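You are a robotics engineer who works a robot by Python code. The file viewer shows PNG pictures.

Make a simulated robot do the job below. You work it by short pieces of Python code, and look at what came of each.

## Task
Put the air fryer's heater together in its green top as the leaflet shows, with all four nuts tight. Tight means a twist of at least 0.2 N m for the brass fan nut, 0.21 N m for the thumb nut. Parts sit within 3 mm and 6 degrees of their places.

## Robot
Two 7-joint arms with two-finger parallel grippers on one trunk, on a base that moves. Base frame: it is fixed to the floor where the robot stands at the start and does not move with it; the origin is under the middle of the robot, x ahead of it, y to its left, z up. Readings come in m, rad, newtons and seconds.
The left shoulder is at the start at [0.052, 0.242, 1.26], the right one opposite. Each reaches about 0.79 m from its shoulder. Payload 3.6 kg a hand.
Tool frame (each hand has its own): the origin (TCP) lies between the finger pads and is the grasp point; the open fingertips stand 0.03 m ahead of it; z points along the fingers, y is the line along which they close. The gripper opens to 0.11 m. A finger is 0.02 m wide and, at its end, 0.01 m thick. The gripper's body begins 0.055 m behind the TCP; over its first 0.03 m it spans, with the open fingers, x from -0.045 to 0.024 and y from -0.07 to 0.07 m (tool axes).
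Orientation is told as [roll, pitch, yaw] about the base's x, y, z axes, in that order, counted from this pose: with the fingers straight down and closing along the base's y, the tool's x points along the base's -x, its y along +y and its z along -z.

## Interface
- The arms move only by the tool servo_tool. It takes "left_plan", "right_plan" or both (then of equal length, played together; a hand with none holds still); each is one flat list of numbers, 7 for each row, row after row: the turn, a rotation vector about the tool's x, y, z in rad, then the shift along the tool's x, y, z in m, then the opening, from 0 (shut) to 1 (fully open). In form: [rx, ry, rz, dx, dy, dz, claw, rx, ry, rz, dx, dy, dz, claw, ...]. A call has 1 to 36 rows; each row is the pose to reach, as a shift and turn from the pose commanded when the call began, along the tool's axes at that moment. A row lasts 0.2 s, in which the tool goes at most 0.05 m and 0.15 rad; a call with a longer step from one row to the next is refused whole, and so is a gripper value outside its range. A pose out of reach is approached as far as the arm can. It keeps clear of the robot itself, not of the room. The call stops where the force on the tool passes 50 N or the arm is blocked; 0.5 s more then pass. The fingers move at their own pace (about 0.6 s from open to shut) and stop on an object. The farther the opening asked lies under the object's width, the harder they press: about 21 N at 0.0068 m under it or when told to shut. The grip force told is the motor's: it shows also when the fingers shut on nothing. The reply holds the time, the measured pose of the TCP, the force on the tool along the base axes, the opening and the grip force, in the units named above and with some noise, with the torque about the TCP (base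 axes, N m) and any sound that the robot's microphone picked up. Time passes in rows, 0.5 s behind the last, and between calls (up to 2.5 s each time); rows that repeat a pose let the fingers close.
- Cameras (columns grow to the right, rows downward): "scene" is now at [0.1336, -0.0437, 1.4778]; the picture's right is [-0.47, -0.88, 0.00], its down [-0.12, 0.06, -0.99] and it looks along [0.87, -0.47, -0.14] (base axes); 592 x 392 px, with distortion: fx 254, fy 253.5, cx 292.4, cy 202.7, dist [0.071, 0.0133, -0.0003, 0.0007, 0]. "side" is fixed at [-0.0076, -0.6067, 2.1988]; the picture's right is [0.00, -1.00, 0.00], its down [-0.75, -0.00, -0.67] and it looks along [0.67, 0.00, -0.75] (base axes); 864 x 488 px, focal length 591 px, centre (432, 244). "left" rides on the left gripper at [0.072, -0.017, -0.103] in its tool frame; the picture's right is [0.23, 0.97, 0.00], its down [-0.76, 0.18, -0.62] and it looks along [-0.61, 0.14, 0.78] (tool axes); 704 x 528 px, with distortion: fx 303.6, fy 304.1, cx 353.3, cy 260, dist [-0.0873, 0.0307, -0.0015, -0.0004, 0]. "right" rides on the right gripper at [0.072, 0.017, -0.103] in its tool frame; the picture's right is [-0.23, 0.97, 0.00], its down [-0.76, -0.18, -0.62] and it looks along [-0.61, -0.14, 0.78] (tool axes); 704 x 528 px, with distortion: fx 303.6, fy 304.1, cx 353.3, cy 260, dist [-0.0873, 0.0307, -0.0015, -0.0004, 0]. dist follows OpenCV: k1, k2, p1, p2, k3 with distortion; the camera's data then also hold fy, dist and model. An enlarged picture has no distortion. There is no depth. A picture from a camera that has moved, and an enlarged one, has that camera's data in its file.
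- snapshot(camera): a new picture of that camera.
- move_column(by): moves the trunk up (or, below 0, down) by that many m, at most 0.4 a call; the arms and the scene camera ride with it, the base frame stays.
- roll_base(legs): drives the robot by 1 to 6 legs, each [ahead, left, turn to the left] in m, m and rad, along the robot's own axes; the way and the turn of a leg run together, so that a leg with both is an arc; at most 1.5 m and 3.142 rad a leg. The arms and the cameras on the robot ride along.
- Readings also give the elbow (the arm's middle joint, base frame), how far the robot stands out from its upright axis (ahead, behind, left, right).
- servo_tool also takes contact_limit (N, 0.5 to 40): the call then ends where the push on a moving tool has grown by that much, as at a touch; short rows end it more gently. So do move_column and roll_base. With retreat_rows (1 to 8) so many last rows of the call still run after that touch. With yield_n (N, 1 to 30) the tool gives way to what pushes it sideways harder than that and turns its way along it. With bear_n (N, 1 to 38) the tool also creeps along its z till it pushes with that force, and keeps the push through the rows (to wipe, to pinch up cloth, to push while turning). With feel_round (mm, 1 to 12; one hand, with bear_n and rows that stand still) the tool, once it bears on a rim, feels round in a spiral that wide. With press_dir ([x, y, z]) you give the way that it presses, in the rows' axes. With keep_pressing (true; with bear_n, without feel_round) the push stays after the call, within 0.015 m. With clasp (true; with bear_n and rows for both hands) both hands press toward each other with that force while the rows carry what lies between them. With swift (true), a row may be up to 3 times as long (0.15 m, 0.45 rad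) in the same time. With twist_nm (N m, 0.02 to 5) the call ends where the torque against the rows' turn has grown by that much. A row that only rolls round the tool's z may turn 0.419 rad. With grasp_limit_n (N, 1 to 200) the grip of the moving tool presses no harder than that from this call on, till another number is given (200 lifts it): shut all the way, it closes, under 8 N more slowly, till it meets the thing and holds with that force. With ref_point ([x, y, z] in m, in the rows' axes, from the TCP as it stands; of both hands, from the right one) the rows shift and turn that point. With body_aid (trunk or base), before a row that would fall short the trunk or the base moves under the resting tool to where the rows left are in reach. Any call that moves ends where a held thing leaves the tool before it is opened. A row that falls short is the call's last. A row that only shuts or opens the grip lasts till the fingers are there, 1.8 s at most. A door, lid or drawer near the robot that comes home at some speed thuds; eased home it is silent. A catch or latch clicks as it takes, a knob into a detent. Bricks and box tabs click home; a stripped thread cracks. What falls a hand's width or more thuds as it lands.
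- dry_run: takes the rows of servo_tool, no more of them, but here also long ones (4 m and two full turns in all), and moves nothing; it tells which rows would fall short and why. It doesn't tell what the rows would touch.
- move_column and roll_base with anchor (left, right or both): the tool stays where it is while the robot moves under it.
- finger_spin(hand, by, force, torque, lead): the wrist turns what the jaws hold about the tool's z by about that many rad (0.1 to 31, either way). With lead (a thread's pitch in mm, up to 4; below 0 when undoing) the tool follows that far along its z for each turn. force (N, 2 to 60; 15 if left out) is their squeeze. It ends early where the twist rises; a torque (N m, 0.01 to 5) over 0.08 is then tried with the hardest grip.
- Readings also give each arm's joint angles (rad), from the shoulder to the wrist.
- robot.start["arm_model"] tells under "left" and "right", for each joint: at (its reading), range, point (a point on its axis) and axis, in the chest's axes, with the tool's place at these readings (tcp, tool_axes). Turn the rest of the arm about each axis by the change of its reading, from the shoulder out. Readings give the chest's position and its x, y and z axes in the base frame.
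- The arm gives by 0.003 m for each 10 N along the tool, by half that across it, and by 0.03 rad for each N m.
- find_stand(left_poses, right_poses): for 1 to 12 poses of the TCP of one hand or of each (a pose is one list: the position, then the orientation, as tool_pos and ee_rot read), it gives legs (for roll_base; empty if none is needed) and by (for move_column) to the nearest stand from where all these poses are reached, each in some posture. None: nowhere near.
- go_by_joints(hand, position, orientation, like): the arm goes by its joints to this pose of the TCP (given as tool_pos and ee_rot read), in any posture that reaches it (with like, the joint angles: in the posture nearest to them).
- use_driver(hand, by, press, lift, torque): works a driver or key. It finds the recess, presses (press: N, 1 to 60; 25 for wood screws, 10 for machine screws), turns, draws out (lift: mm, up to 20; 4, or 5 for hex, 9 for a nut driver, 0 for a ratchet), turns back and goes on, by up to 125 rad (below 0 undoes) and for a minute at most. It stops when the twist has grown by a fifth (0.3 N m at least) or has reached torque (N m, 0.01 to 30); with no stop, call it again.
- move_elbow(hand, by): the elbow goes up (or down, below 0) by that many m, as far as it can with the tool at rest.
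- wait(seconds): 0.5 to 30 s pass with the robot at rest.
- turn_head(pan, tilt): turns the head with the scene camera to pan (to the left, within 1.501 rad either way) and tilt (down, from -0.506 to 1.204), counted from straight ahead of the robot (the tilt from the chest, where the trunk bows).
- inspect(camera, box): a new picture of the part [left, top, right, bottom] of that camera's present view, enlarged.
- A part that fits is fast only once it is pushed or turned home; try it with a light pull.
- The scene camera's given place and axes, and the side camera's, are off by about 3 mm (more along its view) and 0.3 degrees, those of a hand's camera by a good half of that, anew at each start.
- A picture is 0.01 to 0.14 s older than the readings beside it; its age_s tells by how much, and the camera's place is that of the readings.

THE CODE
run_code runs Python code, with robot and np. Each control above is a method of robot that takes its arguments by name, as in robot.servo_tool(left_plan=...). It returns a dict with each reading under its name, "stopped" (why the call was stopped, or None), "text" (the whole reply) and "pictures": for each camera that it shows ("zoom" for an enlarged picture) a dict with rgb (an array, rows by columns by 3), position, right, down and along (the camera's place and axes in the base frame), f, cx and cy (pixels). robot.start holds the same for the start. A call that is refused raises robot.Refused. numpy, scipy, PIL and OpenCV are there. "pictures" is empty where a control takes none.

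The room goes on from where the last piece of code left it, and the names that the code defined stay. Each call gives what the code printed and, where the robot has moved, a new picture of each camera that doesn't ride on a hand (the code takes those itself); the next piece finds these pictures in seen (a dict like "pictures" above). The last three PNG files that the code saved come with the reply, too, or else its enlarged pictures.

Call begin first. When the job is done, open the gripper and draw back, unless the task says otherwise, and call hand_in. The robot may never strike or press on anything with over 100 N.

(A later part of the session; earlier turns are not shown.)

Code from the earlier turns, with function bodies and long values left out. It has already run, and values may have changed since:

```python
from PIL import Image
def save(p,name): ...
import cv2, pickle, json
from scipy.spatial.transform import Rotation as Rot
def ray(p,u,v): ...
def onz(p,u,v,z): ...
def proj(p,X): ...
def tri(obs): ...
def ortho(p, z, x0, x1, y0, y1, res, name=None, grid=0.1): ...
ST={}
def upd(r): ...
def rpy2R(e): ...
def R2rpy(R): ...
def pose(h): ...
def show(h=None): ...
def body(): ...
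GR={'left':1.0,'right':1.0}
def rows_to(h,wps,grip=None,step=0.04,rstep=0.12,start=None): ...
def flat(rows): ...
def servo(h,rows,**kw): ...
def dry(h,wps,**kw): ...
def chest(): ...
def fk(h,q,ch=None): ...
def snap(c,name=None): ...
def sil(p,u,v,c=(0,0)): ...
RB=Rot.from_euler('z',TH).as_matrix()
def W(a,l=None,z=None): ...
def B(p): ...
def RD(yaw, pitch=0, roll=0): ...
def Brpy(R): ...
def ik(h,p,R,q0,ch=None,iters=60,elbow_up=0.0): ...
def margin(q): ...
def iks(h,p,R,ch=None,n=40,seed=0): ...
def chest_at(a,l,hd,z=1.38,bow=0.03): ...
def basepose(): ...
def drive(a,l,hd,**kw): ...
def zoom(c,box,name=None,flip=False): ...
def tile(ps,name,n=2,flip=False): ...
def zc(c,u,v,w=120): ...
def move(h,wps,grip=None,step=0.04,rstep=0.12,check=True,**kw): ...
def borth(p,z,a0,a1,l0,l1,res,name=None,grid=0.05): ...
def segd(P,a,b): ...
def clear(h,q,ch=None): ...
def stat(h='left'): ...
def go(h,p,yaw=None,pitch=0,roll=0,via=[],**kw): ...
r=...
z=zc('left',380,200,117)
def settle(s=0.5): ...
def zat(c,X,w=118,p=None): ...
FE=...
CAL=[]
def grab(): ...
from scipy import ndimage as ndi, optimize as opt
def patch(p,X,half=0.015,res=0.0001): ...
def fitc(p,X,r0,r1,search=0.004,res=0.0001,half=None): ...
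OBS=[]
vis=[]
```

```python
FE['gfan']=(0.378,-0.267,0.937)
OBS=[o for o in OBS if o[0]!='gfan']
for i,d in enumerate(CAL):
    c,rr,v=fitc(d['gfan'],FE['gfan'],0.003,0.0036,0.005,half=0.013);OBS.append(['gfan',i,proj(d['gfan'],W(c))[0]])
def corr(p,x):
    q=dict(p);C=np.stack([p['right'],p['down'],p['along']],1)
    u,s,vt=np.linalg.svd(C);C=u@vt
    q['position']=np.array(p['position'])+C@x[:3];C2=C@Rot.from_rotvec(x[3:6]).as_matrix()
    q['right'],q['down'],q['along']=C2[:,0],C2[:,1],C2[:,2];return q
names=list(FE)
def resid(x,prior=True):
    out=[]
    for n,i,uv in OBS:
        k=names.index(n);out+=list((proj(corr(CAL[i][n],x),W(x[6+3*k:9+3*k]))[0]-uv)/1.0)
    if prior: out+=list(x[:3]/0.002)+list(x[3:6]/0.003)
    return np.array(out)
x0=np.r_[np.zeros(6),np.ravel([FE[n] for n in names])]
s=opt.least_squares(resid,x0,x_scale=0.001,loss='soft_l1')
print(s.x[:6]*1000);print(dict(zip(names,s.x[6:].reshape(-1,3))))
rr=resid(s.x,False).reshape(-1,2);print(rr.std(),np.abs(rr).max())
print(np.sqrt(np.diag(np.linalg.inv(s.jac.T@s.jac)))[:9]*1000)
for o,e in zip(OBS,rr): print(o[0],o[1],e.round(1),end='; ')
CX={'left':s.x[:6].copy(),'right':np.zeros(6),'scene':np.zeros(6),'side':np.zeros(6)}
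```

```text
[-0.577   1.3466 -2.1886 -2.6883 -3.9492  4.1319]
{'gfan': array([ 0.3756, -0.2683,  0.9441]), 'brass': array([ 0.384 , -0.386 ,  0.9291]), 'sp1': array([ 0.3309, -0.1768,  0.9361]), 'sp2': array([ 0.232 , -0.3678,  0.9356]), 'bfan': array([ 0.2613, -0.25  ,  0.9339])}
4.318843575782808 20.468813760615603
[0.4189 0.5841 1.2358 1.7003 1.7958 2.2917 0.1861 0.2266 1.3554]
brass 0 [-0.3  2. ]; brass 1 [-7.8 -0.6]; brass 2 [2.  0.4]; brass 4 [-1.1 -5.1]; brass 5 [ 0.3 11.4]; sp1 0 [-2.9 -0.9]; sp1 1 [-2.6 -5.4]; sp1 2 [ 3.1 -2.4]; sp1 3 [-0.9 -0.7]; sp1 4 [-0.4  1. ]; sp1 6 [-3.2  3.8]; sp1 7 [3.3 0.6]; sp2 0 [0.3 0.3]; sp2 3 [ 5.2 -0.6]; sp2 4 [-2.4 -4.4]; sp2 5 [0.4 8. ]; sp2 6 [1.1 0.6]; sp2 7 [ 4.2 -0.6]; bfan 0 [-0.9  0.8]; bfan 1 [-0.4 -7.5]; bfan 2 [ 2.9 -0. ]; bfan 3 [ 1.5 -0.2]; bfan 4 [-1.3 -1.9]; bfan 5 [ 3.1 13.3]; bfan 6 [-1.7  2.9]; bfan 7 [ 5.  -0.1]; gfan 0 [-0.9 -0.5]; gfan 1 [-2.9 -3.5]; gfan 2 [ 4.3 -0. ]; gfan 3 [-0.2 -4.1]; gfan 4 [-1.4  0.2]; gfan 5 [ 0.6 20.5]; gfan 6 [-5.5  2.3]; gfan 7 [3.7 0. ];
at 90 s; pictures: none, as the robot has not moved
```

```python
def resid2(x,mode):
    out=[]
    for n,i,uv in OBS:
        k=names.index(n);p=corr(CAL[i][n],x)
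        if 'f' in mode: p['f']=p['f']*(1+x[21])
        if 'v' in mode: p['position']=p['position']+RB@x[22+3*i:25+3*i]
        if 'r' in mode:
            Q=Rot.from_rotvec(RB@x[46+3*i:49+3*i]).as_matrix();t=p['tool'][0]
            p['position']=t+Q@(p['position']-t)
            for kk in('right','down','along'): p[kk]=Q@p[kk]
        out+=list(proj(p,W(x[6+3*k:9+3*k]))[0]-uv)
    out+=list(x[:3]/0.002)+list(x[3:6]/0.003)+[x[21]/0.01]+list(x[22:46]/0.001)+list(x[46:]/0.004)
    return np.array(out)
for mode in ['f','v','r','vr','fvr']:
    s2=opt.least_squares(resid2,np.r_[s.x,np.zeros(49)],x_scale=0.001,args=(mode,))
    e=s2.fun[:2*len(OBS)];print(mode,e.std(),np.abs(e).max(),s2.x[:6]*1000,s2.x[21])
    if 'v' in mode or 'r' in mode: print(np.hstack([s2.x[22:46].reshape(-1,3),s2.x[46:].reshape(-1,3)]).round(4)*1000)
for d in CAL:
    p=d['gfan'];t,R=p['tool'];print(R.T@(p['position']-t),R.T@p['along'],p['age_s'])
```

```text
f 3.817732287707646 13.011064857714018 [-1.4349  1.01   -3.1102 -3.6786  2.0982 -2.2607] 0.009467625053867454
v 0.4316781872330995 1.3184244017518267 [-0.2579  0.0007 -0.1825 -0.0773 -2.4446 -1.5164] -1.1188143364367145e-16
[[ 0.1  0.1 -0.2  0.   0.   0. ]
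 [-1.  -0.6  0.1  0.   0.   0. ]
 [-0.3  0.7 -0.6  0.   0.   0. ]
 [ 0.4 -0.6  1.   0.   0.   0. ]
 [ 0.1  0.8 -0.8  0.   0.   0. ]
 [-0.3 -1.5  0.1  0.   0.   0. ]
 [ 0.7  0.4  0.6  0.   0.   0. ]
 [ 0.3  0.7 -0.3  0.   0.   0. ]]
r 1.006882840145486 2.8717658206268197 [-0.7996  0.7914 -2.033   0.1721 -0.2571 -2.0091] 3.8849202827862907e-17
[[ 0.  -0.   0.  -1.3 -1.   0.9]
 [ 0.   0.   0.  -4.9  4.7  0.8]
 [ 0.   0.   0.   2.1  1.9  1.2]
 [-0.  -0.   0.  -1.5 -0.4 -1.1]
 [ 0.  -0.  -0.   3.9 -2.6  0.2]
 [ 0.   0.  -0.  -9.9  1.5 -1.1]
 [-0.  -0.  -0.   2.8 -4.8 -1.4]
 [ 0.  -0.   0.   4.4 -1.8  3.1]]
vr 0.12432105357399058 0.36884680603708375 [-0.453  -0.0602 -0.2174  0.1967 -1.5153 -1.3625] -4.545062478189678e-18
[[ 0.1 -0.1 -0.2 -0.1 -0.1  0.5]
 [-0.8 -0.3  0.2 -2.7  1.  -0.2]
 [-0.2  0.6 -0.6  0.5  0.4 -0.2]
 [ 0.3 -0.5  1.  -0.3 -0.4 -1.2]
 [ 0.1  0.5 -0.7  1.8 -0.2  0.8]
 [-0.3 -1.1  0.1 -2.4  0.3 -1.2]
 [ 0.6  0.4  0.5  1.  -0.8  0.3]
 [ 0.3  0.5 -0.4  1.1  0.1  1.3]]
fvr 0.11993725053513274 0.34440736035423924 [-0.4526 -0.0883 -0.2411  0.2564 -1.5102 -1.378 ] 0.0005355312841880471
[[ 0.1 -0.  -0.2 -0.1 -0.1  0.5]
 [-0.8 -0.3  0.3 -2.7  1.1 -0.2]
 [-0.2  0.5 -0.6  0.6  0.4 -0.1]
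 [ 0.3 -0.5  1.  -0.3 -0.5 -1.2]
 [ 0.1  0.5 -0.7  1.7 -0.2  0.8]
 [-0.3 -1.1  0.1 -2.3  0.3 -1.2]
 [ 0.6  0.4  0.5  1.1 -0.8  0.2]
 [ 0.3  0.5 -0.4  1.   0.1  1.3]]
[ 0.0717 -0.0154 -0.1034] [-0.6059  0.1407  0.783 ] 0.069
[ 0.0708 -0.0162 -0.1019] [-0.6081  0.1435  0.7807] 0.09
[ 0.0725 -0.0171 -0.1031] [-0.6077  0.1403  0.7816] 0.063
[ 0.0725 -0.0181 -0.1017] [-0.608   0.1437  0.7807] 0.07
[ 0.0731 -0.0176 -0.1035] [-0.6051  0.143   0.7831] 0.092
[ 0.0742 -0.0164 -0.1026] [-0.6057  0.1428  0.7828] 0.065
[ 0.0724 -0.0174 -0.1021] [-0.6071  0.143   0.7816] 0.091
[ 0.0728 -0.016  -0.1035] [-0.608   0.1423  0.781 ] 0.072
at 90 s; pictures: none, as the robot has not moved
```

```python
TC=[];RC=[]
for d in CAL:
    p=d['gfan'];t,R=p['tool'];TC.append(R.T@(p['position']-t));RC.append(R.T@np.stack([p['right'],p['down'],p['along']],1))
TCm=np.mean(TC,0);RCm=Rot.from_matrix(RC).mean().as_matrix()
def fromtool(p,w=1.0):
    q=dict(p);t,R=p['tool'];q['position']=w*(t+R@TCm)+(1-w)*p['position'];C=w*R@RCm+(1-w)*np.stack([p['right'],p['down'],p['along']],1)
    q['right'],q['down'],q['along']=C.T;return q
def resid3(x,w):
    out=[]
    for n,i,uv in OBS:
        k=names.index(n);out+=list(proj(corr(fromtool(CAL[i][n],w),x),W(x[6+3*k:9+3*k]))[0]-uv)
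    return np.array(out+list(x[:3]/0.002)+list(x[3:6]/0.003))
for w in [0,0.5,1]:
    s3=opt.least_squares(resid3,s.x,x_scale=0.001,args=(w,));e=s3.fun[:-6];print(w,e.std(),np.abs(e).max(),s3.x[:6]*1000)
print(TCm)
for d,tc in zip(CAL,TC): print((RB.T@d['gfan']['tool'][1]@(tc-TCm)*1000).round(1))
```

```text
0 3.8717858589264607 12.767702982771198 [-1.2893  0.1112 -0.7214 -5.2772  1.381  -1.8077]
0.5 2.866655554221292 9.238570327463549 [-1.1326 -0.4412  1.1306 -0.9564  0.0544  0.4869]
1 2.36607334558376 6.189607031866956 [-0.975  -0.963   2.9181  3.3714 -1.2793  2.7666]
[ 0.0725 -0.0168 -0.1027]
[0.7 1.4 0.8]
[ 1.8  0.6 -0.7]
[ 0.3 -0.2  0.4]
[ 1.   0.8 -1. ]
[0.6 0.9 0.8]
[ 1.4  1.  -0.3]
[ 0.5  0.3 -0.6]
[0.4 0.8 0.8]
at 90 s; pictures: none, as the robot has not moved
```

```python
X=np.array([0.2613,-0.25,0.934]);rec=[]
def relmove(h,d,**kw):
    R=pose(h)[1];dd=R.T@RB@np.array(d,float)
    return servo(h,[[0,0,0,*dd,GR[h]]],**kw)
cum=np.zeros(3)
for d in [(0,0,0),(0,0,0),(0.001,0,0),(0.001,0,0),(0.002,0,0),(0,0.002,0),(0,-0.002,0),(-0.004,0,0),(0.02,0,0),(-0.02,0,0),(0,0.02,0),(0,-0.02,0)]:
    relmove('left',d);cum+=d;t1=pose('left')[0];settle()
    z=zat('left',X);c1=fitc(z,X,0.003,0.0036,0.004)[0];c2=fitc(fromtool(z),X,0.003,0.0036,0.004)[0]
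    rec.append(z)
    if len(rec)==1: t0=z['tool'][0];c0=z['position']
    print(cum*1000,'tool-cmd',(((z['tool'][0]-t0)@RB-cum)*1000).round(2),'cam-cmd',(((z['position']-c0)@RB-cum)*1000).round(2),'rpy',Brpy(z['tool'][1]),'feat cam',((c1-X)*1000)[:2].round(2),'feat tool',((c2-X)*1000)[:2].round(2))
save(z,'a.png')
```

```text
[0. 0. 0.] tool-cmd [0. 0. 0.] cam-cmd [0. 0. 0.] rpy [-0.001 -0.004 -0.792] feat cam [-0.33  0.42] feat tool [-1.01 -0.12]
[0. 0. 0.] tool-cmd [0. 0. 0.] cam-cmd [0. 0. 0.] rpy [-0.001 -0.004 -0.792] feat cam [-0.38  0.42] feat tool [-1.03 -0.12]
[1. 0. 0.] tool-cmd [0.3 1.1 0.8] cam-cmd [ 1.25 -0.62 -0.1 ] rpy [-0.001 -0.004 -0.792] feat cam [0.38 0.26] feat tool [-0.87  0.92]
[2. 0. 0.] tool-cmd [-0.43  0.67  1.4 ] cam-cmd [ 0.44 -1.4  -0.8 ] rpy [-0.001 -0.004 -0.792] feat cam [-0.39 -0.86] feat tool [-1.68  0.42]
[4. 0. 0.] tool-cmd [-0.35  1.82 -0.7 ] cam-cmd [ 1.8   0.01 -0.1 ] rpy [-0.003 -0.003 -0.792] feat cam [1.42 0.97] feat tool [-1.75  1.47]
[4. 2. 0.] tool-cmd [0.01 0.31 0.9 ] cam-cmd [ 0.49 -0.48 -0.4 ] rpy [-0.003 -0.003 -0.792] feat cam [0.4 0.4] feat tool [-0.98  0.29]
[4. 0. 0.] tool-cmd [-0.79  1.13  0.8 ] cam-cmd [ 0.9  -2.24 -0.9 ] rpy [-0.003 -0.003 -0.792] feat cam [ 1.28 -1.12] feat tool [-1.5   0.83]
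[0. 0. 0.] tool-cmd [1.11 1.88 0.3 ] cam-cmd [ 1.97 -0.33 -1.4 ] rpy [-0.003 -0.003 -0.792] feat cam [ 0.89 -0.44] feat tool [-0.81  1.09]
[20.  0.  0.] tool-cmd [1.68 1.61 0.8 ] cam-cmd [ 0.9   1.28 -1.2 ] rpy [-0.003 -0.003 -0.792] feat cam [-0.35  0.83] feat tool [-0.34  0.08]
[0. 0. 0.] tool-cmd [ 0.63  2.53 -0.5 ] cam-cmd [0.81 1.47 0.3 ] rpy [-0.002 -0.003 -0.792] feat cam [0.38 1.2 ] feat tool [-0.57  1.31]
[ 0. 20.  0.] tool-cmd [-0.42  1.3   1.3 ] cam-cmd [ 0.67 -0.28 -0.4 ] rpy [-0.003 -0.003 -0.792] feat cam [0.79 0.96] feat tool [-1.23  1.52]
[0. 0. 0.] tool-cmd [0.22 0.49 1.  ] cam-cmd [-0.23 -0.91  0.1 ] rpy [-0.002 -0.003 -0.792] feat cam [ 0.25 -0.01] feat tool [0.02 0.58]
at 102 s; pictures: scene, side, a.png
```

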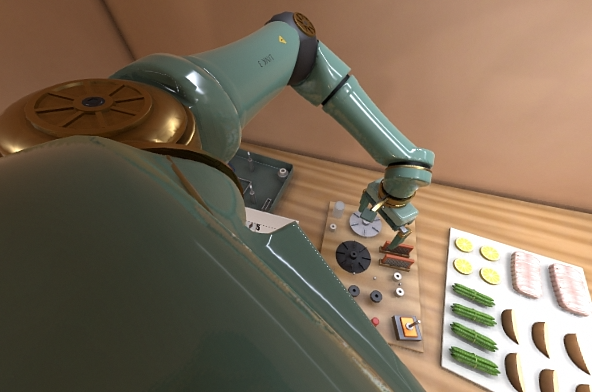

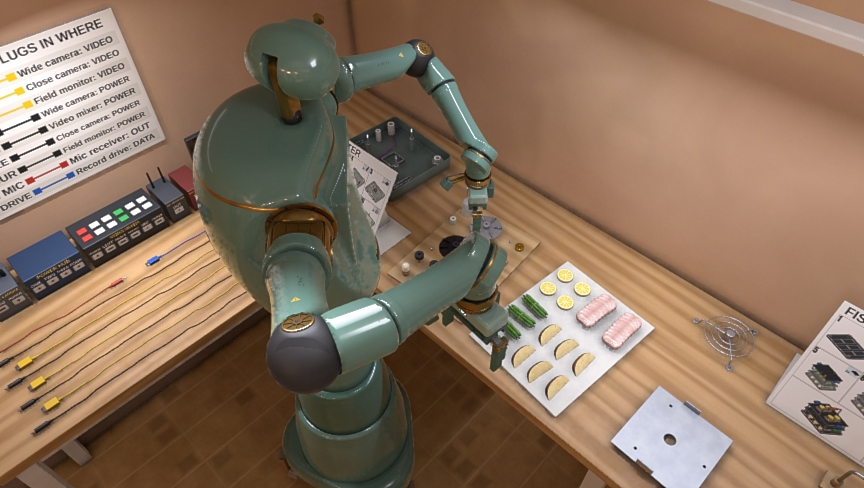

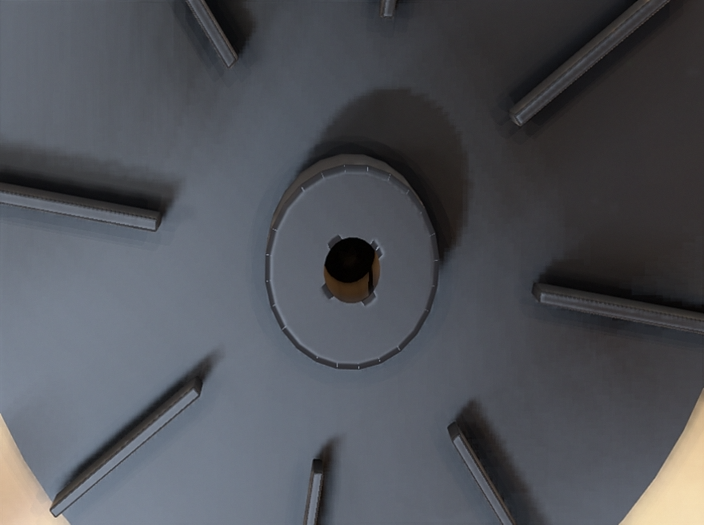

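```python
for z in rec[1:]:
    t,R=z['tool'];TC.append(R.T@(z['position']-t));RC.append(R.T@np.stack([z['right'],z['down'],z['along']],1))
TCm=np.mean(TC,0);RCm=Rot.from_matrix(RC).mean().as_matrix();print(TCm,np.std(TC,0),Rot.from_matrix([RCm.T@r for r in RC]).as_rotvec().std(0))
def resid4(x):
    out=[]
    for n,i,uv in OBS:
        k=names.index(n);p=corr(fromtool(CAL[i][n],0.55),x)
        Q=Rot.from_rotvec(RB@x[46+3*i:49+3*i]).as_matrix()
        p['position']=p['position']+RB@x[22+3*i:25+3*i]
        for kk in('right','down','along'): p[kk]=Q@p[kk]
        out+=list((proj(p,W(x[6+3*k:9+3*k]))[0]-uv)/0.3)
    out+=list(x[:3]/0.0015)+list(x[3:6]/0.003)+[x[21]/0.01]+list(x[22:46]/0.0005)+list(x[46:]/0.0012)
    return np.array(out)
s4=opt.least_squares(resid4,np.r_[s.x,np.zeros(49)],x_scale=0.001)
print(s4.fun[:2*len(OBS)].std(),s4.x[:6]*1000,np.sqrt(np.diag(np.linalg.inv(s4.jac.T@s4.jac)))[:9]*1000)
print(dict(zip(names,s4.x[6:21].reshape(-1,3))));print(np.hstack([s4.x[22:46].reshape(-1,3),s4.x[46:].reshape(-1,3)]).round(4)*1000)
CX['left']=s4.x[:6].copy()
def toolcam(p):
    """camera expressed in the left tool frame (rigid, noise-free)"""
    q=dict(p);q['position']=TCm.copy();q['right'],q['down'],q['along']=RCm.T;return corr(q,CX['left'])
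r=servo('left',[[0,0,0,0,0,0,0.0]]*2);stat()
p=snap('left');zf=zoom('left',[290,140,450,260]);tc=toolcam(zf);im=zf['rgb'].copy()
for P in [(0.01,0,0.03),(0.01,0.01,0.03),(0.01,-0.01,0.03),(0.01,0,0.02),(0.01,0,0.01),(0.01,0,0),(0,0,0.03)]:
    u,v=proj(tc,P)[0];cv2.drawMarker(im,(int(u),int(v)),(255,0,0),cv2.MARKER_CROSS,10)
Image.fromarray(im).save('a.png');save(p,'b.png')
```

```text
[ 0.0718 -0.0165 -0.1026] [0.0012 0.0007 0.0009] [0.0013 0.0013 0.0014]
0.33658748262862015 [-0.2939 -0.3587 -0.4548  0.5621 -2.1928 -1.8831] [0.3189 0.9353 1.1069 0.6292 1.8658 2.067  0.3876 0.307  1.6235]
{'gfan': array([ 0.3756, -0.2679,  0.9395]), 'brass': array([ 0.3842, -0.3861,  0.9246]), 'sp1': array([ 0.3301, -0.1759,  0.9314]), 'sp2': array([ 0.2318, -0.3688,  0.9316]), 'bfan': array([ 0.2605, -0.2503,  0.9295])}
[[-0.1  0.1 -0.   0.3  0.3 -0.2]
 [-0.3 -0.1 -0.  -1.1  0.2 -0.7]
 [-0.3  0.2 -0.4  0.1  0.3 -1.1]
 [ 0.2 -0.4  0.6 -0.   0.1 -0.4]
 [ 0.   0.6 -0.3  1.1 -0.4  1.4]
 [-0.1 -0.8 -0.2 -1.4 -0.2 -0.7]
 [ 0.4  0.2  0.2  0.5 -0.1  0.4]
 [ 0.1  0.2  0.2  0.6  0.1  1.5]]
left B [ 0.2992 -0.2812  1.0596] rpy [-0.002 -0.003 -0.792] F [ 0.6 -0.2  0.5] w 0.0001 gf 15.4 q [ 1.46  0.7  -2.09  1.7  -2.09  1.16 -2.46] clr [0.195 0.145 0.123 0.1  ] chz 1.4573
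at 104 s; pictures: scene, side, a.png, b.png
```

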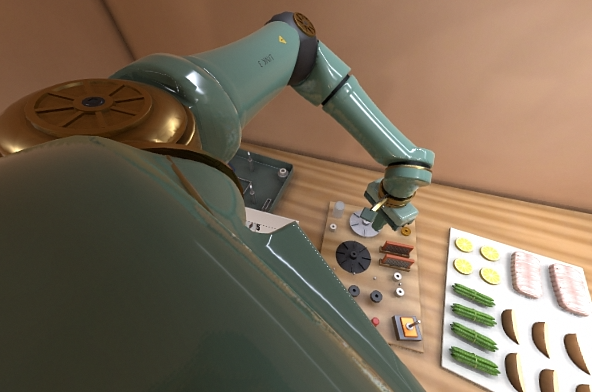

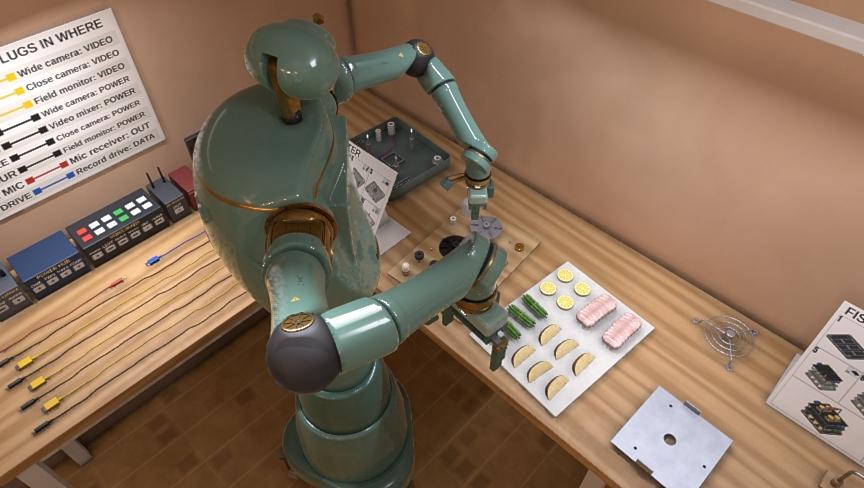

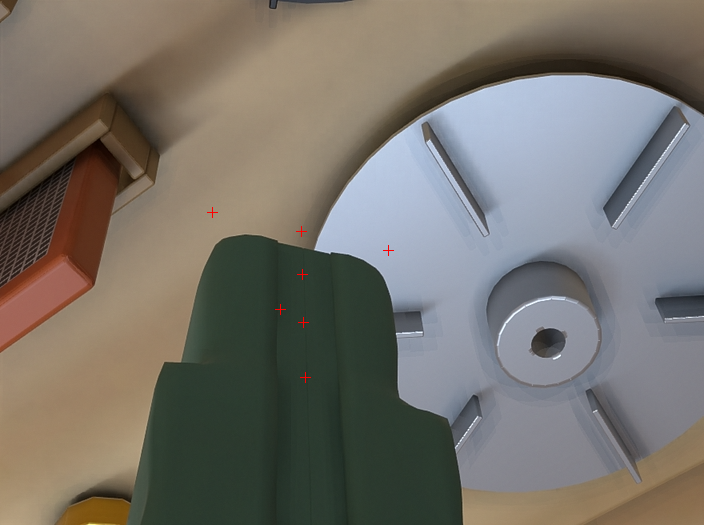

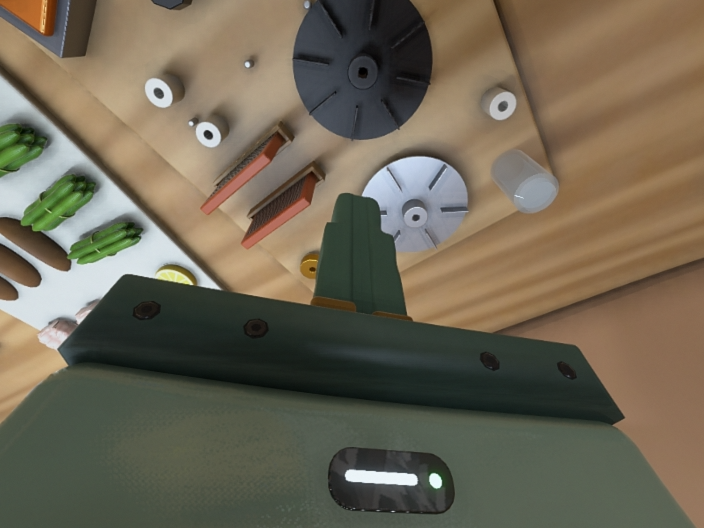

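```python
def predict(h,rows):
    p0,Rr=pose(h);q=np.array(ST[h+'_joint angles']);t0,Rf,_,_=fk(h,q);off=t0-p0;m=np.full(4,9.)
    for r in rows:
        q,ok=ik(h,p0+Rr@np.array(r[3:6])+off,Rr@Rot.from_rotvec(r[:3]).as_matrix(),q,None,20)
        m=np.minimum(m,clear(h,q))
    return m,q
def move(h,wps,grip=None,step=0.04,rstep=0.12,check=True,minclr=0.025,**kw):
    rows=rows_to(h,wps,grip,step,rstep)
    if len(rows)>36: raise Exception('too long %d'%len(rows))
    if check:
        t=robot.dry_run(**{h+'_plan':flat(rows)})['text']
        if 'every row is in reach' not in t: raise Exception(t)
        m,q=predict(h,rows)
        if m.min()<minclr: raise Exception('clearance %s q %s'%(m,q))
    return servo(h,rows,**kw)
def elbow(by,h='left'):
    r=upd(robot.move_elbow(hand=h,by=by))
    if r['stopped']: print('elbow:',r['stopped'])
    return r
def column(z,**kw):
    r=upd(robot.move_column(by=float(z-ST['chest position'][2]),**kw))
    if r['stopped']: print('column:',r['stopped'])
    return r
go('left',(0.38,-0.20,1.17),0.8,grip=1.0);stat()
r=elbow(0.08);stat();print(r['text'][:300])
go('left',(0.40,0.0,1.17),1.57);stat()
```

```text
left B [ 0.3808 -0.1992  1.1697] rpy [-0.006  0.001  0.794] F [ 0.6 -0.6 -0.5] w 0.1099 gf 0.1 q [ 1.59  1.07 -1.89  1.8  -2.08  1.49 -1.34] clr [0.218 0.22  0.14  0.194] chz 1.4573
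left B [ 0.3809 -0.1992  1.1696] rpy [-0.007 -0.002  0.794] F [-0.1 -0.2  0.8] w 0.1099 gf 0.0 q [ 2.05  0.87 -2.57  1.8  -1.66  1.06 -1.22] clr [0.253 0.227 0.139 0.192] chz 1.456
time_s: 108.3
left_tool_pos: [1.256, -0.7181, 1.1696]
left_ee_rot: [-0.007, -0.002, 0.032]
left_contact_force: [-0.2, -0.1, 0.8]
left_moment: [0.0, 0.0, 0.0]
left_grip_width: 0.1099
left_grip_force: 0.0
left_joint angles: [2.054, 0.866, -2.569, 1.798, -1.656, 1.061, -1.22]
left_elbow: [1.3603, -0.50
left B [0.3972 0.0008 1.1698] rpy [ 0.01  -0.002  1.576] F [-0.9  0.7 -1.2] w 0.1099 gf 0.0 q [ 2.05  1.63 -2.34  1.89 -2.14  1.55 -1.04] clr [0.211 0.202 0.138 0.206] chz 1.461
at 110 s; pictures: scene, side
```

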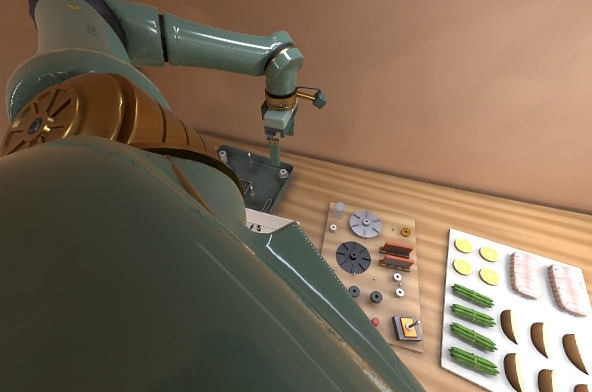

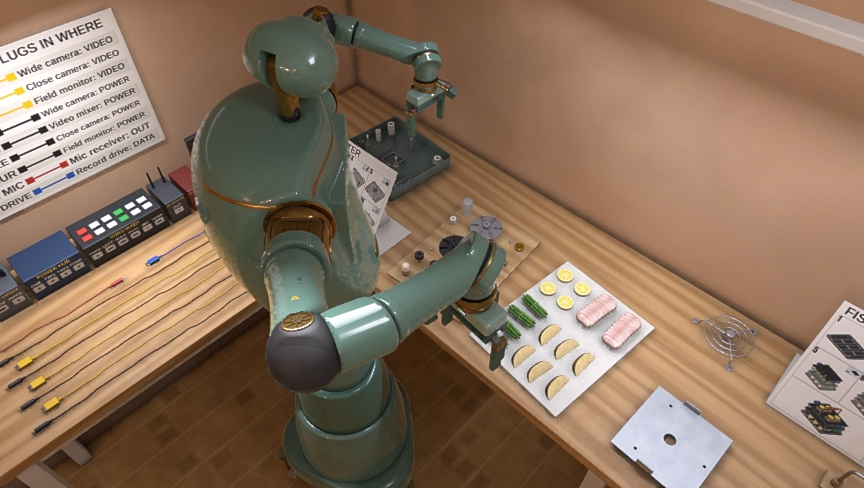

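```python
def cam(z):
    """best estimate of a left-camera picture's pose"""
    return corr(fromtool(z,0.55),CX['left'])
def snapL(name=None):
    p=snap('left',name);p['tool']=pose('left');p['cam']='left';return p
GF={'blue':(0.498,0.275,0.96),'red':(0.442,0.28,0.96),'bulb':(0.486,0.038,0.945),'pB':(0.489,0.163,0.99),'pL':(0.365,0.247,0.99),'pR':(0.352,0.098,0.99),'term':(0.295,0.18,0.96),'mot':(0.40,0.165,0.92),'sL':(0.345,0.29,0.93),'sR':(0.33,0.047,0.93)}
GV=[]
def grabG(F=GF,out=GV,big=('mot','sL','sR')):
    settle();p=snapL();d={'full':p}
    for n,X in F.items():
        u,v=proj(p,W(X))[0]
        if v<290 and 10<u<694 and v>10: d[n]=zat('left',X,200 if n in big else 118,p)
    out.append(d);print(list(d))
for P,yaw,pi in [((0.40,0.09,1.14),1.57,0),((0.39,0.16,1.12),1.57,0),((0.40,0.17,1.14),3.0,0),((0.41,0.16,1.14),4.2,0),((0.41,0.16,1.15),2.4,0),((0.39,0.15,1.15),0.4,0)]:
    try:
        go('left',P,yaw,pi);stat();grabG()
    except Exception as e: print(e)
tile([d['full'] for d in GV],'a.png',2)
```

```text
left B [0.4015 0.0903 1.1399] rpy [0.002 0.002 1.573] F [-0.3 -0.4 -0.5] w 0.1099 gf 0.0 q [ 1.85  1.8  -2.21  1.77 -2.12  1.44 -1.26] clr [0.201 0.176 0.142 0.198] chz 1.4653
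['full', 'blue', 'red', 'bulb', 'pB', 'pL', 'pR', 'term', 'mot', 'sL', 'sR']
left B [0.3923 0.1601 1.1217] rpy [-0.001  0.002  1.562] F [0.2 0.2 0.6] w 0.1099 gf 0.0 q [ 1.78  1.91 -2.19  1.67 -2.08  1.36 -1.45] clr [0.199 0.158 0.131 0.183] chz 1.4653
['full', 'blue', 'red', 'pB', 'pL', 'pR', 'term', 'mot', 'sL']
left B [0.3986 0.1697 1.1405] rpy [ 0.    -0.001  3.003] F [ 0.3 -0.3 -0.4] w 0.1099 gf 0.0 q [ 1.96  1.98 -2.2   1.66 -2.21  1.56 -0.14] clr [0.18  0.153 0.138 0.266] chz 1.4635
['full', 'red', 'bulb', 'pL', 'pR', 'term', 'mot', 'sL', 'sR']
left B [0.409  0.1598 1.1398] rpy [ 0.004 -0.001 -2.078] F [-0.3  0.9 -0.7] w 0.1099 gf 0.1 q [ 2.16  1.99 -2.3   1.64 -2.32  1.68  1.01] clr [0.153 0.138 0.149 0.24 ] chz 1.4605
['full', 'bulb', 'pB', 'pL', 'pR', 'term', 'mot', 'sR']
left B [0.4109 0.1594 1.1501] rpy [-0.001 -0.002  2.4  ] F [ 0.4  0.5 -0.3] w 0.1099 gf 0.1 q [ 1.79  1.9  -2.08  1.65 -2.11  1.51 -0.7 ] clr [0.194 0.171 0.151 0.263] chz 1.458
['full', 'blue', 'red', 'pB', 'pL', 'pR', 'term', 'mot', 'sL', 'sR']
left B [0.391  0.1496 1.15  ] rpy [-0.001 -0.004  0.401] F [ 0.7 -0.3  1.3] w 0.1099 gf 0.0 q [ 1.54  1.92 -1.92  1.76 -2.03  1.4  -2.59] clr [0.218 0.178 0.13  0.127] chz 1.4579
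['full', 'blue', 'red', 'bulb', 'pB', 'pL', 'pR', 'term', 'mot', 'sL']
at 128 s; pictures: scene, side, a.png
```

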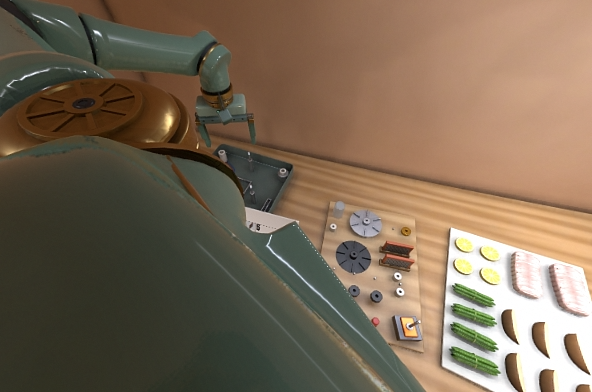

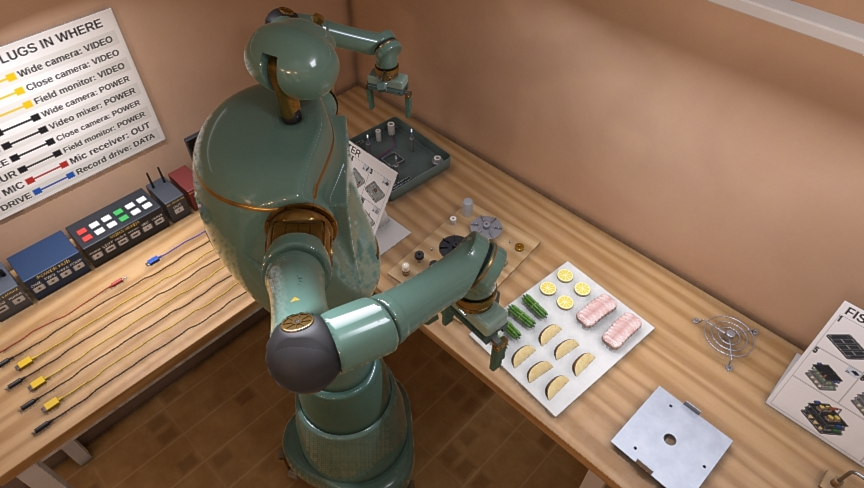

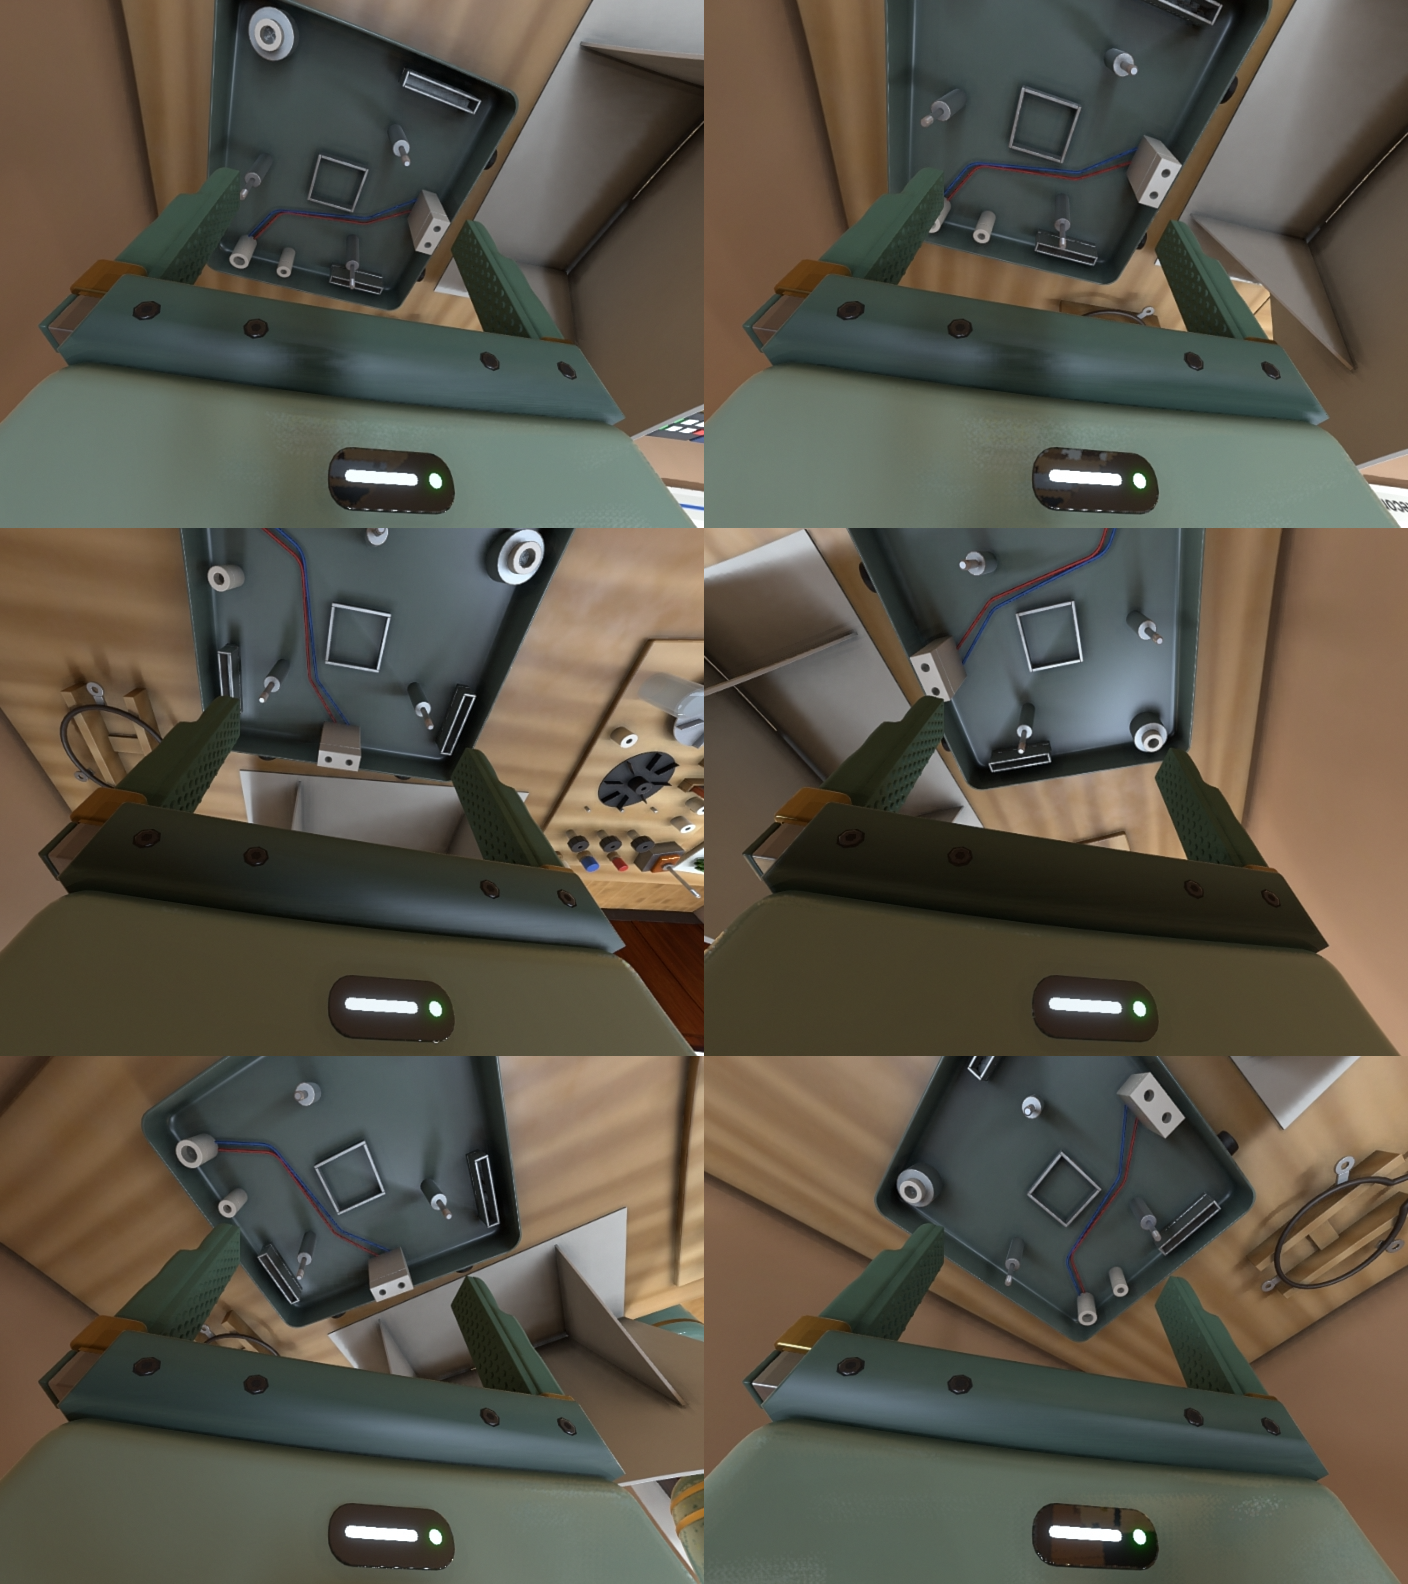

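```python
F6=[cam(d['full']) for d in GV]
def T(*o):
    X,e=tri([(F6[i],u-704*(i%2),v-528*(i//2)) for i,u,v in o]);return B(X),e.max()
rough={'blue':[(0,239,258),(4,189,1152),(5,1087,1316)],'red':[(0,284,269),(1,982,234),(2,218,578),(4,227,1209),(5,1119,1289)],
'bulb':[(0,269,34),(2,523,557),(3,1154,740),(5,910,1191)],'pBs':[(0,253,179),(1,941,109),(3,1147,630),(5,1012,1265)],'pB':[(1,926,122),(3,1160,640),(4,299,1098)],
'pR':[(0,407,163),(1,1134,71),(2,430,727),(3,1022,751),(4,449,1215)],'pRs':[(0,402,148),(1,1123,65),(2,423,709),(3,1025,732),(4,439,1201)],'pL':[(2,262,699),(3,962,565),(4,301,1277),(5,1157,1240)],
't1':[(1,1165,174),(2,349,760),(4,402,1284),(5,1149,1096)],'t2':[(1,1154,195),(2,328,759),(4,384,1290),(5,1166,1117)],
'm1':[(0,320,155),(1,1025,88),(2,390,613),(4,364,1143)],'m2':[(0,368,166),(1,1080,101),(2,377,671),(4,385,1196)],'m3':[(0,354,211),(1,1063,161),(2,326,664),(4,339,1213)],'m4':[(0,309,200),(1,1010,149),(2,333,603),(4,315,1166)]}
RG={}
for n,o in rough.items():
    RG[n],e=T(*o);print(n,RG[n],round(e,4))
tile([GV[0]['bulb'],GV[2]['bulb'],GV[4]['blue'],GV[2]['red'],GV[3]['pL'],GV[1]['pR']],'a.png',2)
tile([GV[1]['mot'],GV[1]['term'],GV[0]['sR'],GV[4]['sL']],'b.png',2)
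```

```text
blue [0.508  0.2819 0.9435] 0.0012
red [0.4501 0.2863 0.9458] 0.0026
bulb [0.4871 0.038  0.9443] 0.0023
pBs [0.4891 0.1595 0.9635] 0.0015
pB [0.4886 0.16   1.0009] 0.001
pR [0.3565 0.0976 1.0009] 0.0011
pRs [0.3565 0.0975 0.9635] 0.0017
pL [0.3698 0.2427 1.0038] 0.0016
t1 [0.2968 0.1658 0.9751] 0.0013
t2 [0.2981 0.1868 0.9753] 0.0019
m1 [0.429  0.1384 0.9147] 0.0016
m2 [0.373  0.1414 0.9102] 0.0043
m3 [0.3778 0.1974 0.9154] 0.0014
m4 [0.434  0.1934 0.9196] 0.0018
at 128 s; pictures: a.png, b.png
```

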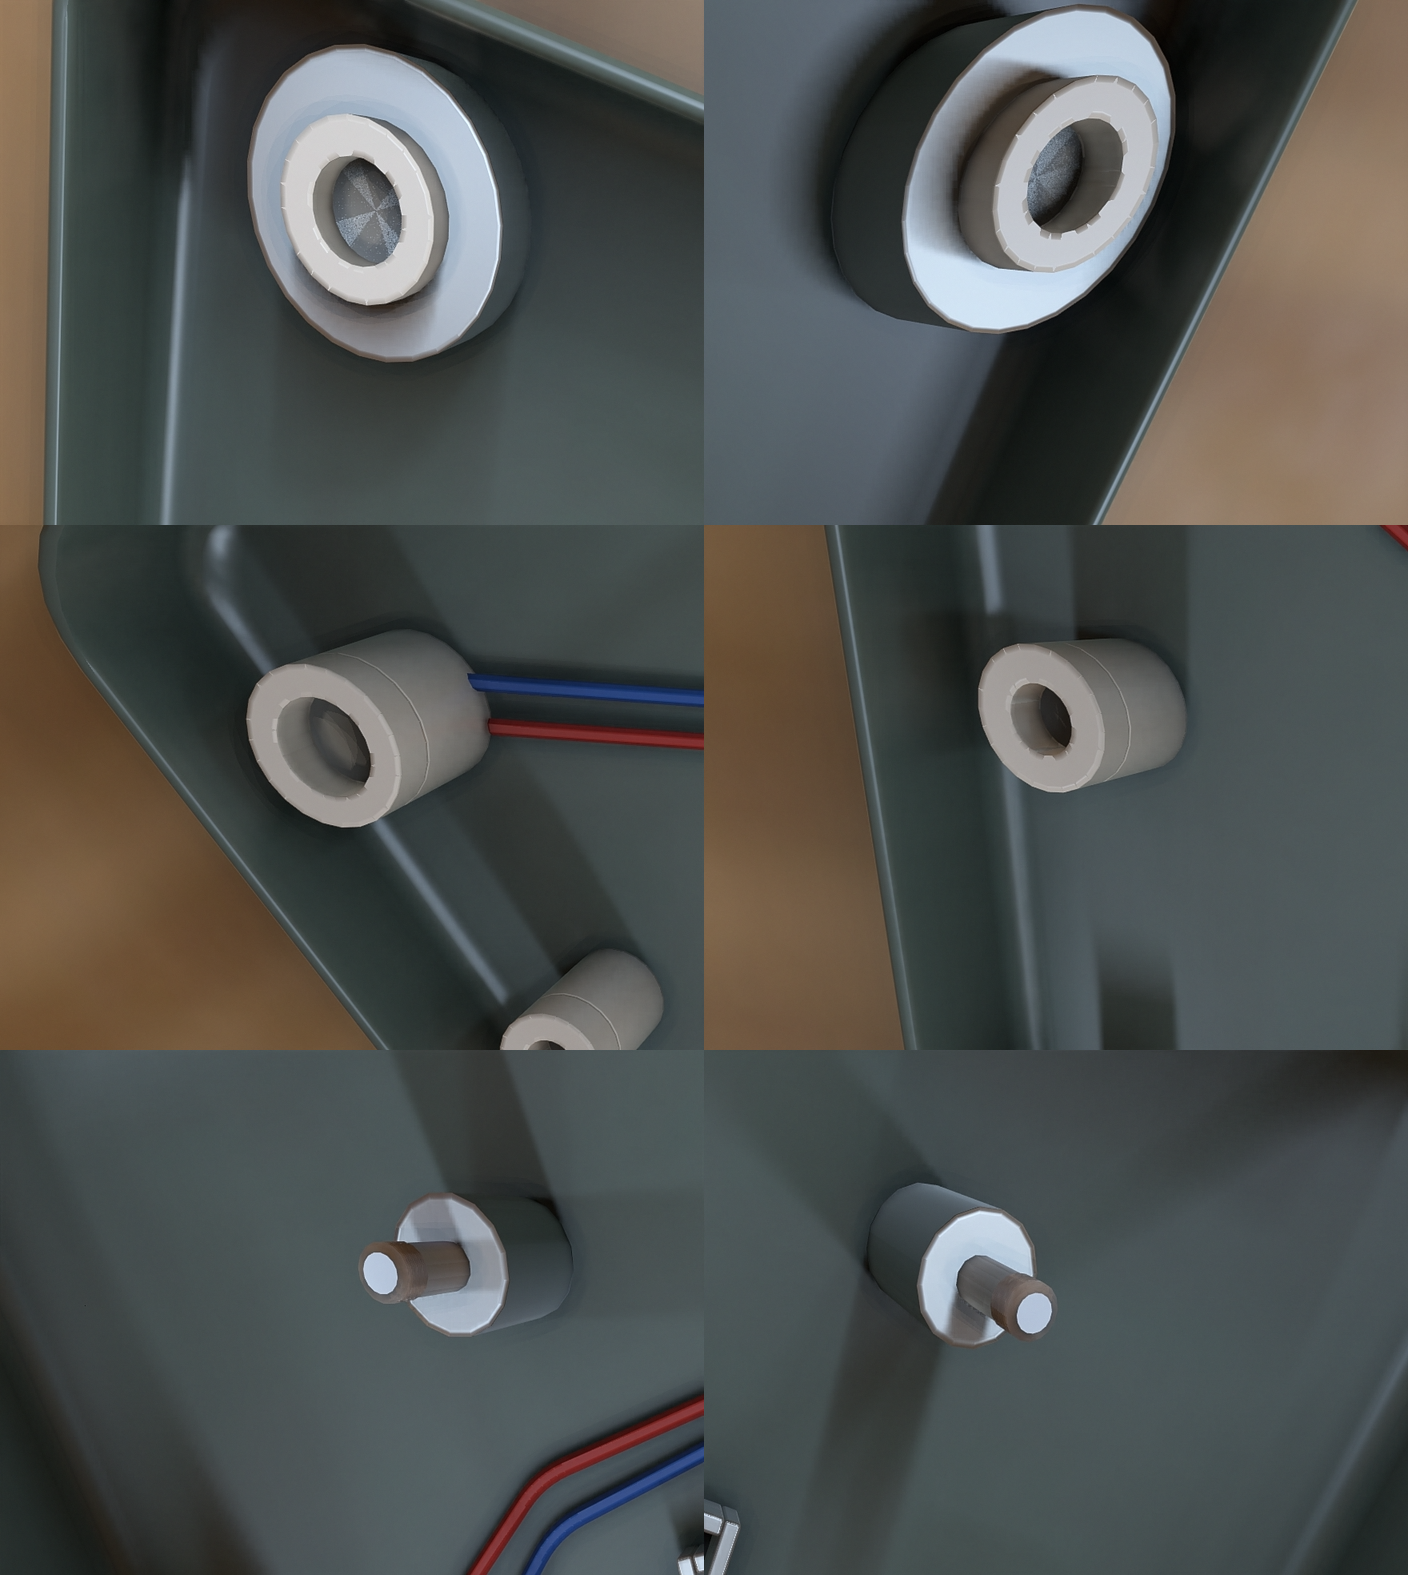

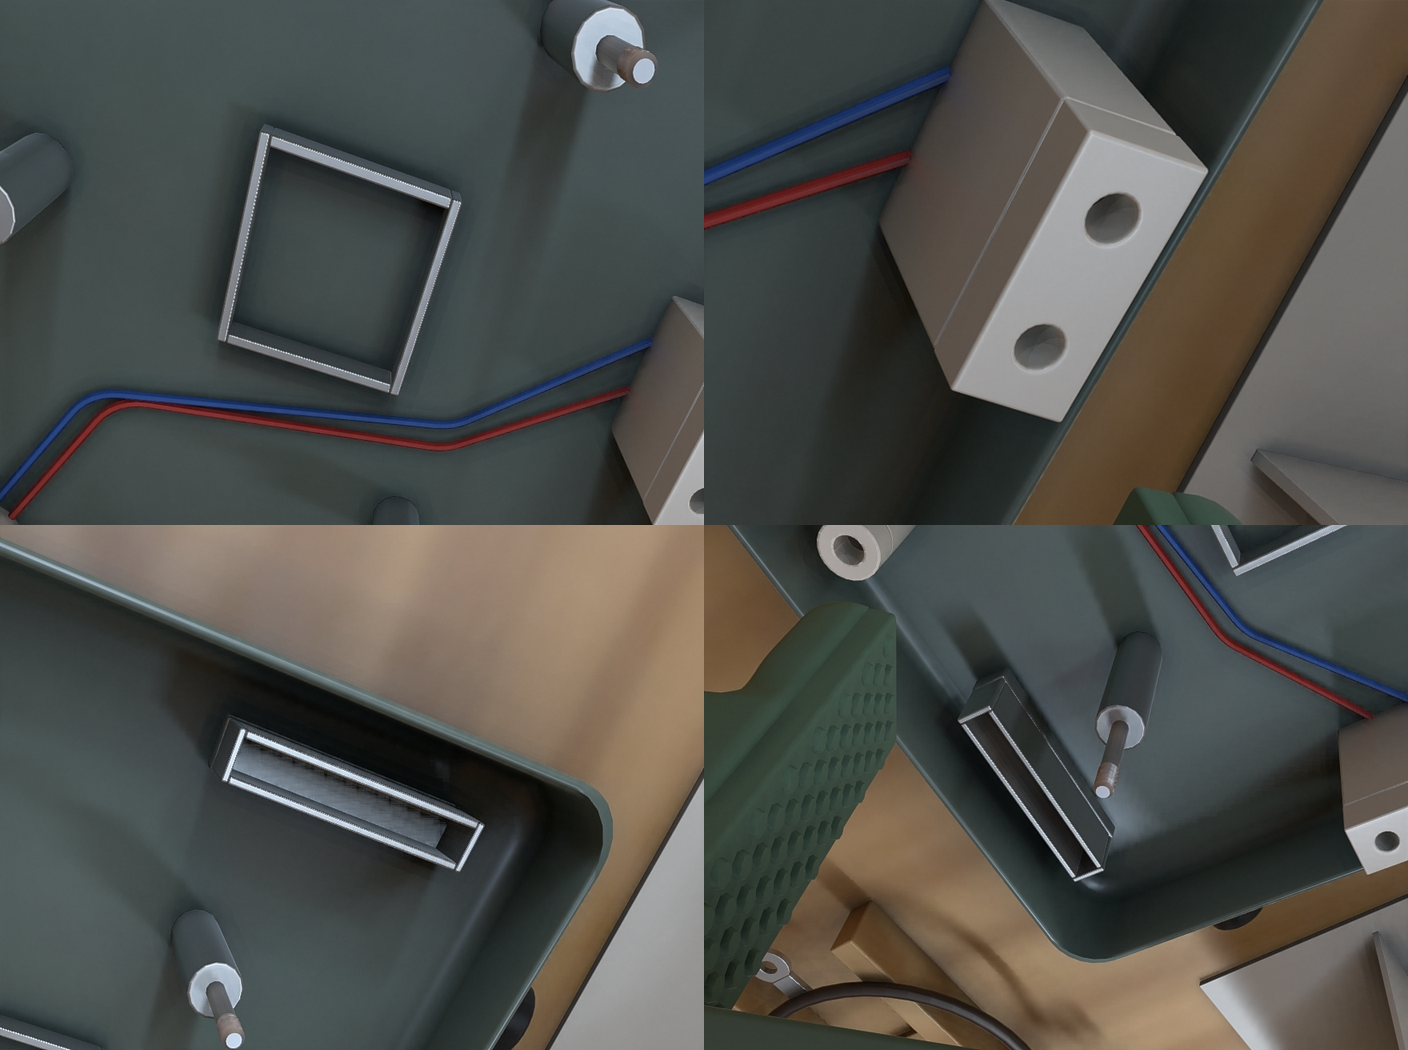

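```python
def ba(views,obs,X0,sig=0.4,ret=False):
    """views: list of dicts name->zoom ; obs: (name,viewidx,zoomkey,uv)"""
    ns=list(X0);nv=len(views)
    base={(i,k):cam(views[i][k]) for n,i,k,uv in obs}
    def f(x):
        out=[];v=x[3*len(ns):].reshape(nv,6)
        for n,i,k,uv in obs:
            p=dict(base[i,k]);Q=Rot.from_rotvec(v[i,3:]).as_matrix();p['position']=p['position']+v[i,:3]
            for kk in('right','down','along'): p[kk]=Q@p[kk]
            j=ns.index(n);out+=list((proj(p,W(x[3*j:3*j+3]))[0]-uv)/sig)
        return np.r_[out,(v[:,:3]/0.0005).ravel(),(v[:,3:]/0.0012).ravel()]
    s=opt.least_squares(f,np.r_[np.ravel([X0[n] for n in ns]),np.zeros(6*nv)],x_scale=0.001,loss='soft_l1')
    e=s.fun[:2*len(obs)].reshape(-1,2)*sig
    print('ba rms',e.std().round(2),'bad',[(o[0],o[1],ee.round(1)) for o,ee in zip(obs,e) if np.abs(ee).max()>2])
    out={n:s.x[3*j:3*j+3] for j,n in enumerate(ns)}
    return (out,s.x[3*len(ns):].reshape(nv,6)) if ret else out
spec={'blue':('blue',0.005,0.009),'red':('red',0.003,0.0065),'bulb':('bulb',0.005,0.008),'pB':('pB',0.0014,0.0022),'pL':('pL',0.0014,0.0022),'pR':('pR',0.0014,0.0022),'pBs':('pB',0.006,0.008),'pRs':('pR',0.006,0.008),'t1':('term',0.003,0.0045),'t2':('term',0.003,0.0045)}
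obs=[];vis=[]
for n,(k,r0,r1) in spec.items():
    for i,d in enumerate(GV):
        if d.get(k) is not None:
            c,rr,v=fitc(cam(d[k]),RG[n],r0,r1,0.0025,half=0.0136)
            obs.append((n,i,k,proj(cam(d[k]),W(c))[0]));v=cv2.resize(v,(180,180));cv2.putText(v,'%s %d %.1f'%(n,i,rr*1000),(2,14),0,0.5,(255,255,0),1);vis.append(v)
tile(vis,'a.png',8)
G,GVoff=ba(GV,obs,{n:RG[n] for n in spec},ret=True)
for n in G: print(n,G[n])
```

```text
ba rms 2.71 bad [('blue', 1, array([-6. , 10.9])), ('pB', 0, array([-5. , -0.5])), ('pB', 5, array([-4.7, 24. ]))]
blue [0.506  0.2801 0.9514]
red [0.4497 0.2848 0.9516]
bulb [0.4858 0.039  0.9514]
pB [0.489  0.1603 1.0026]
pL [0.3691 0.2436 1.003 ]
pR [0.3568 0.098  1.0028]
pBs [0.4889 0.1602 0.9647]
pRs [0.3568 0.098  0.9646]
t1 [0.2963 0.1654 0.977 ]
t2 [0.2982 0.1871 0.977 ]
at 128 s; pictures: a.png
```

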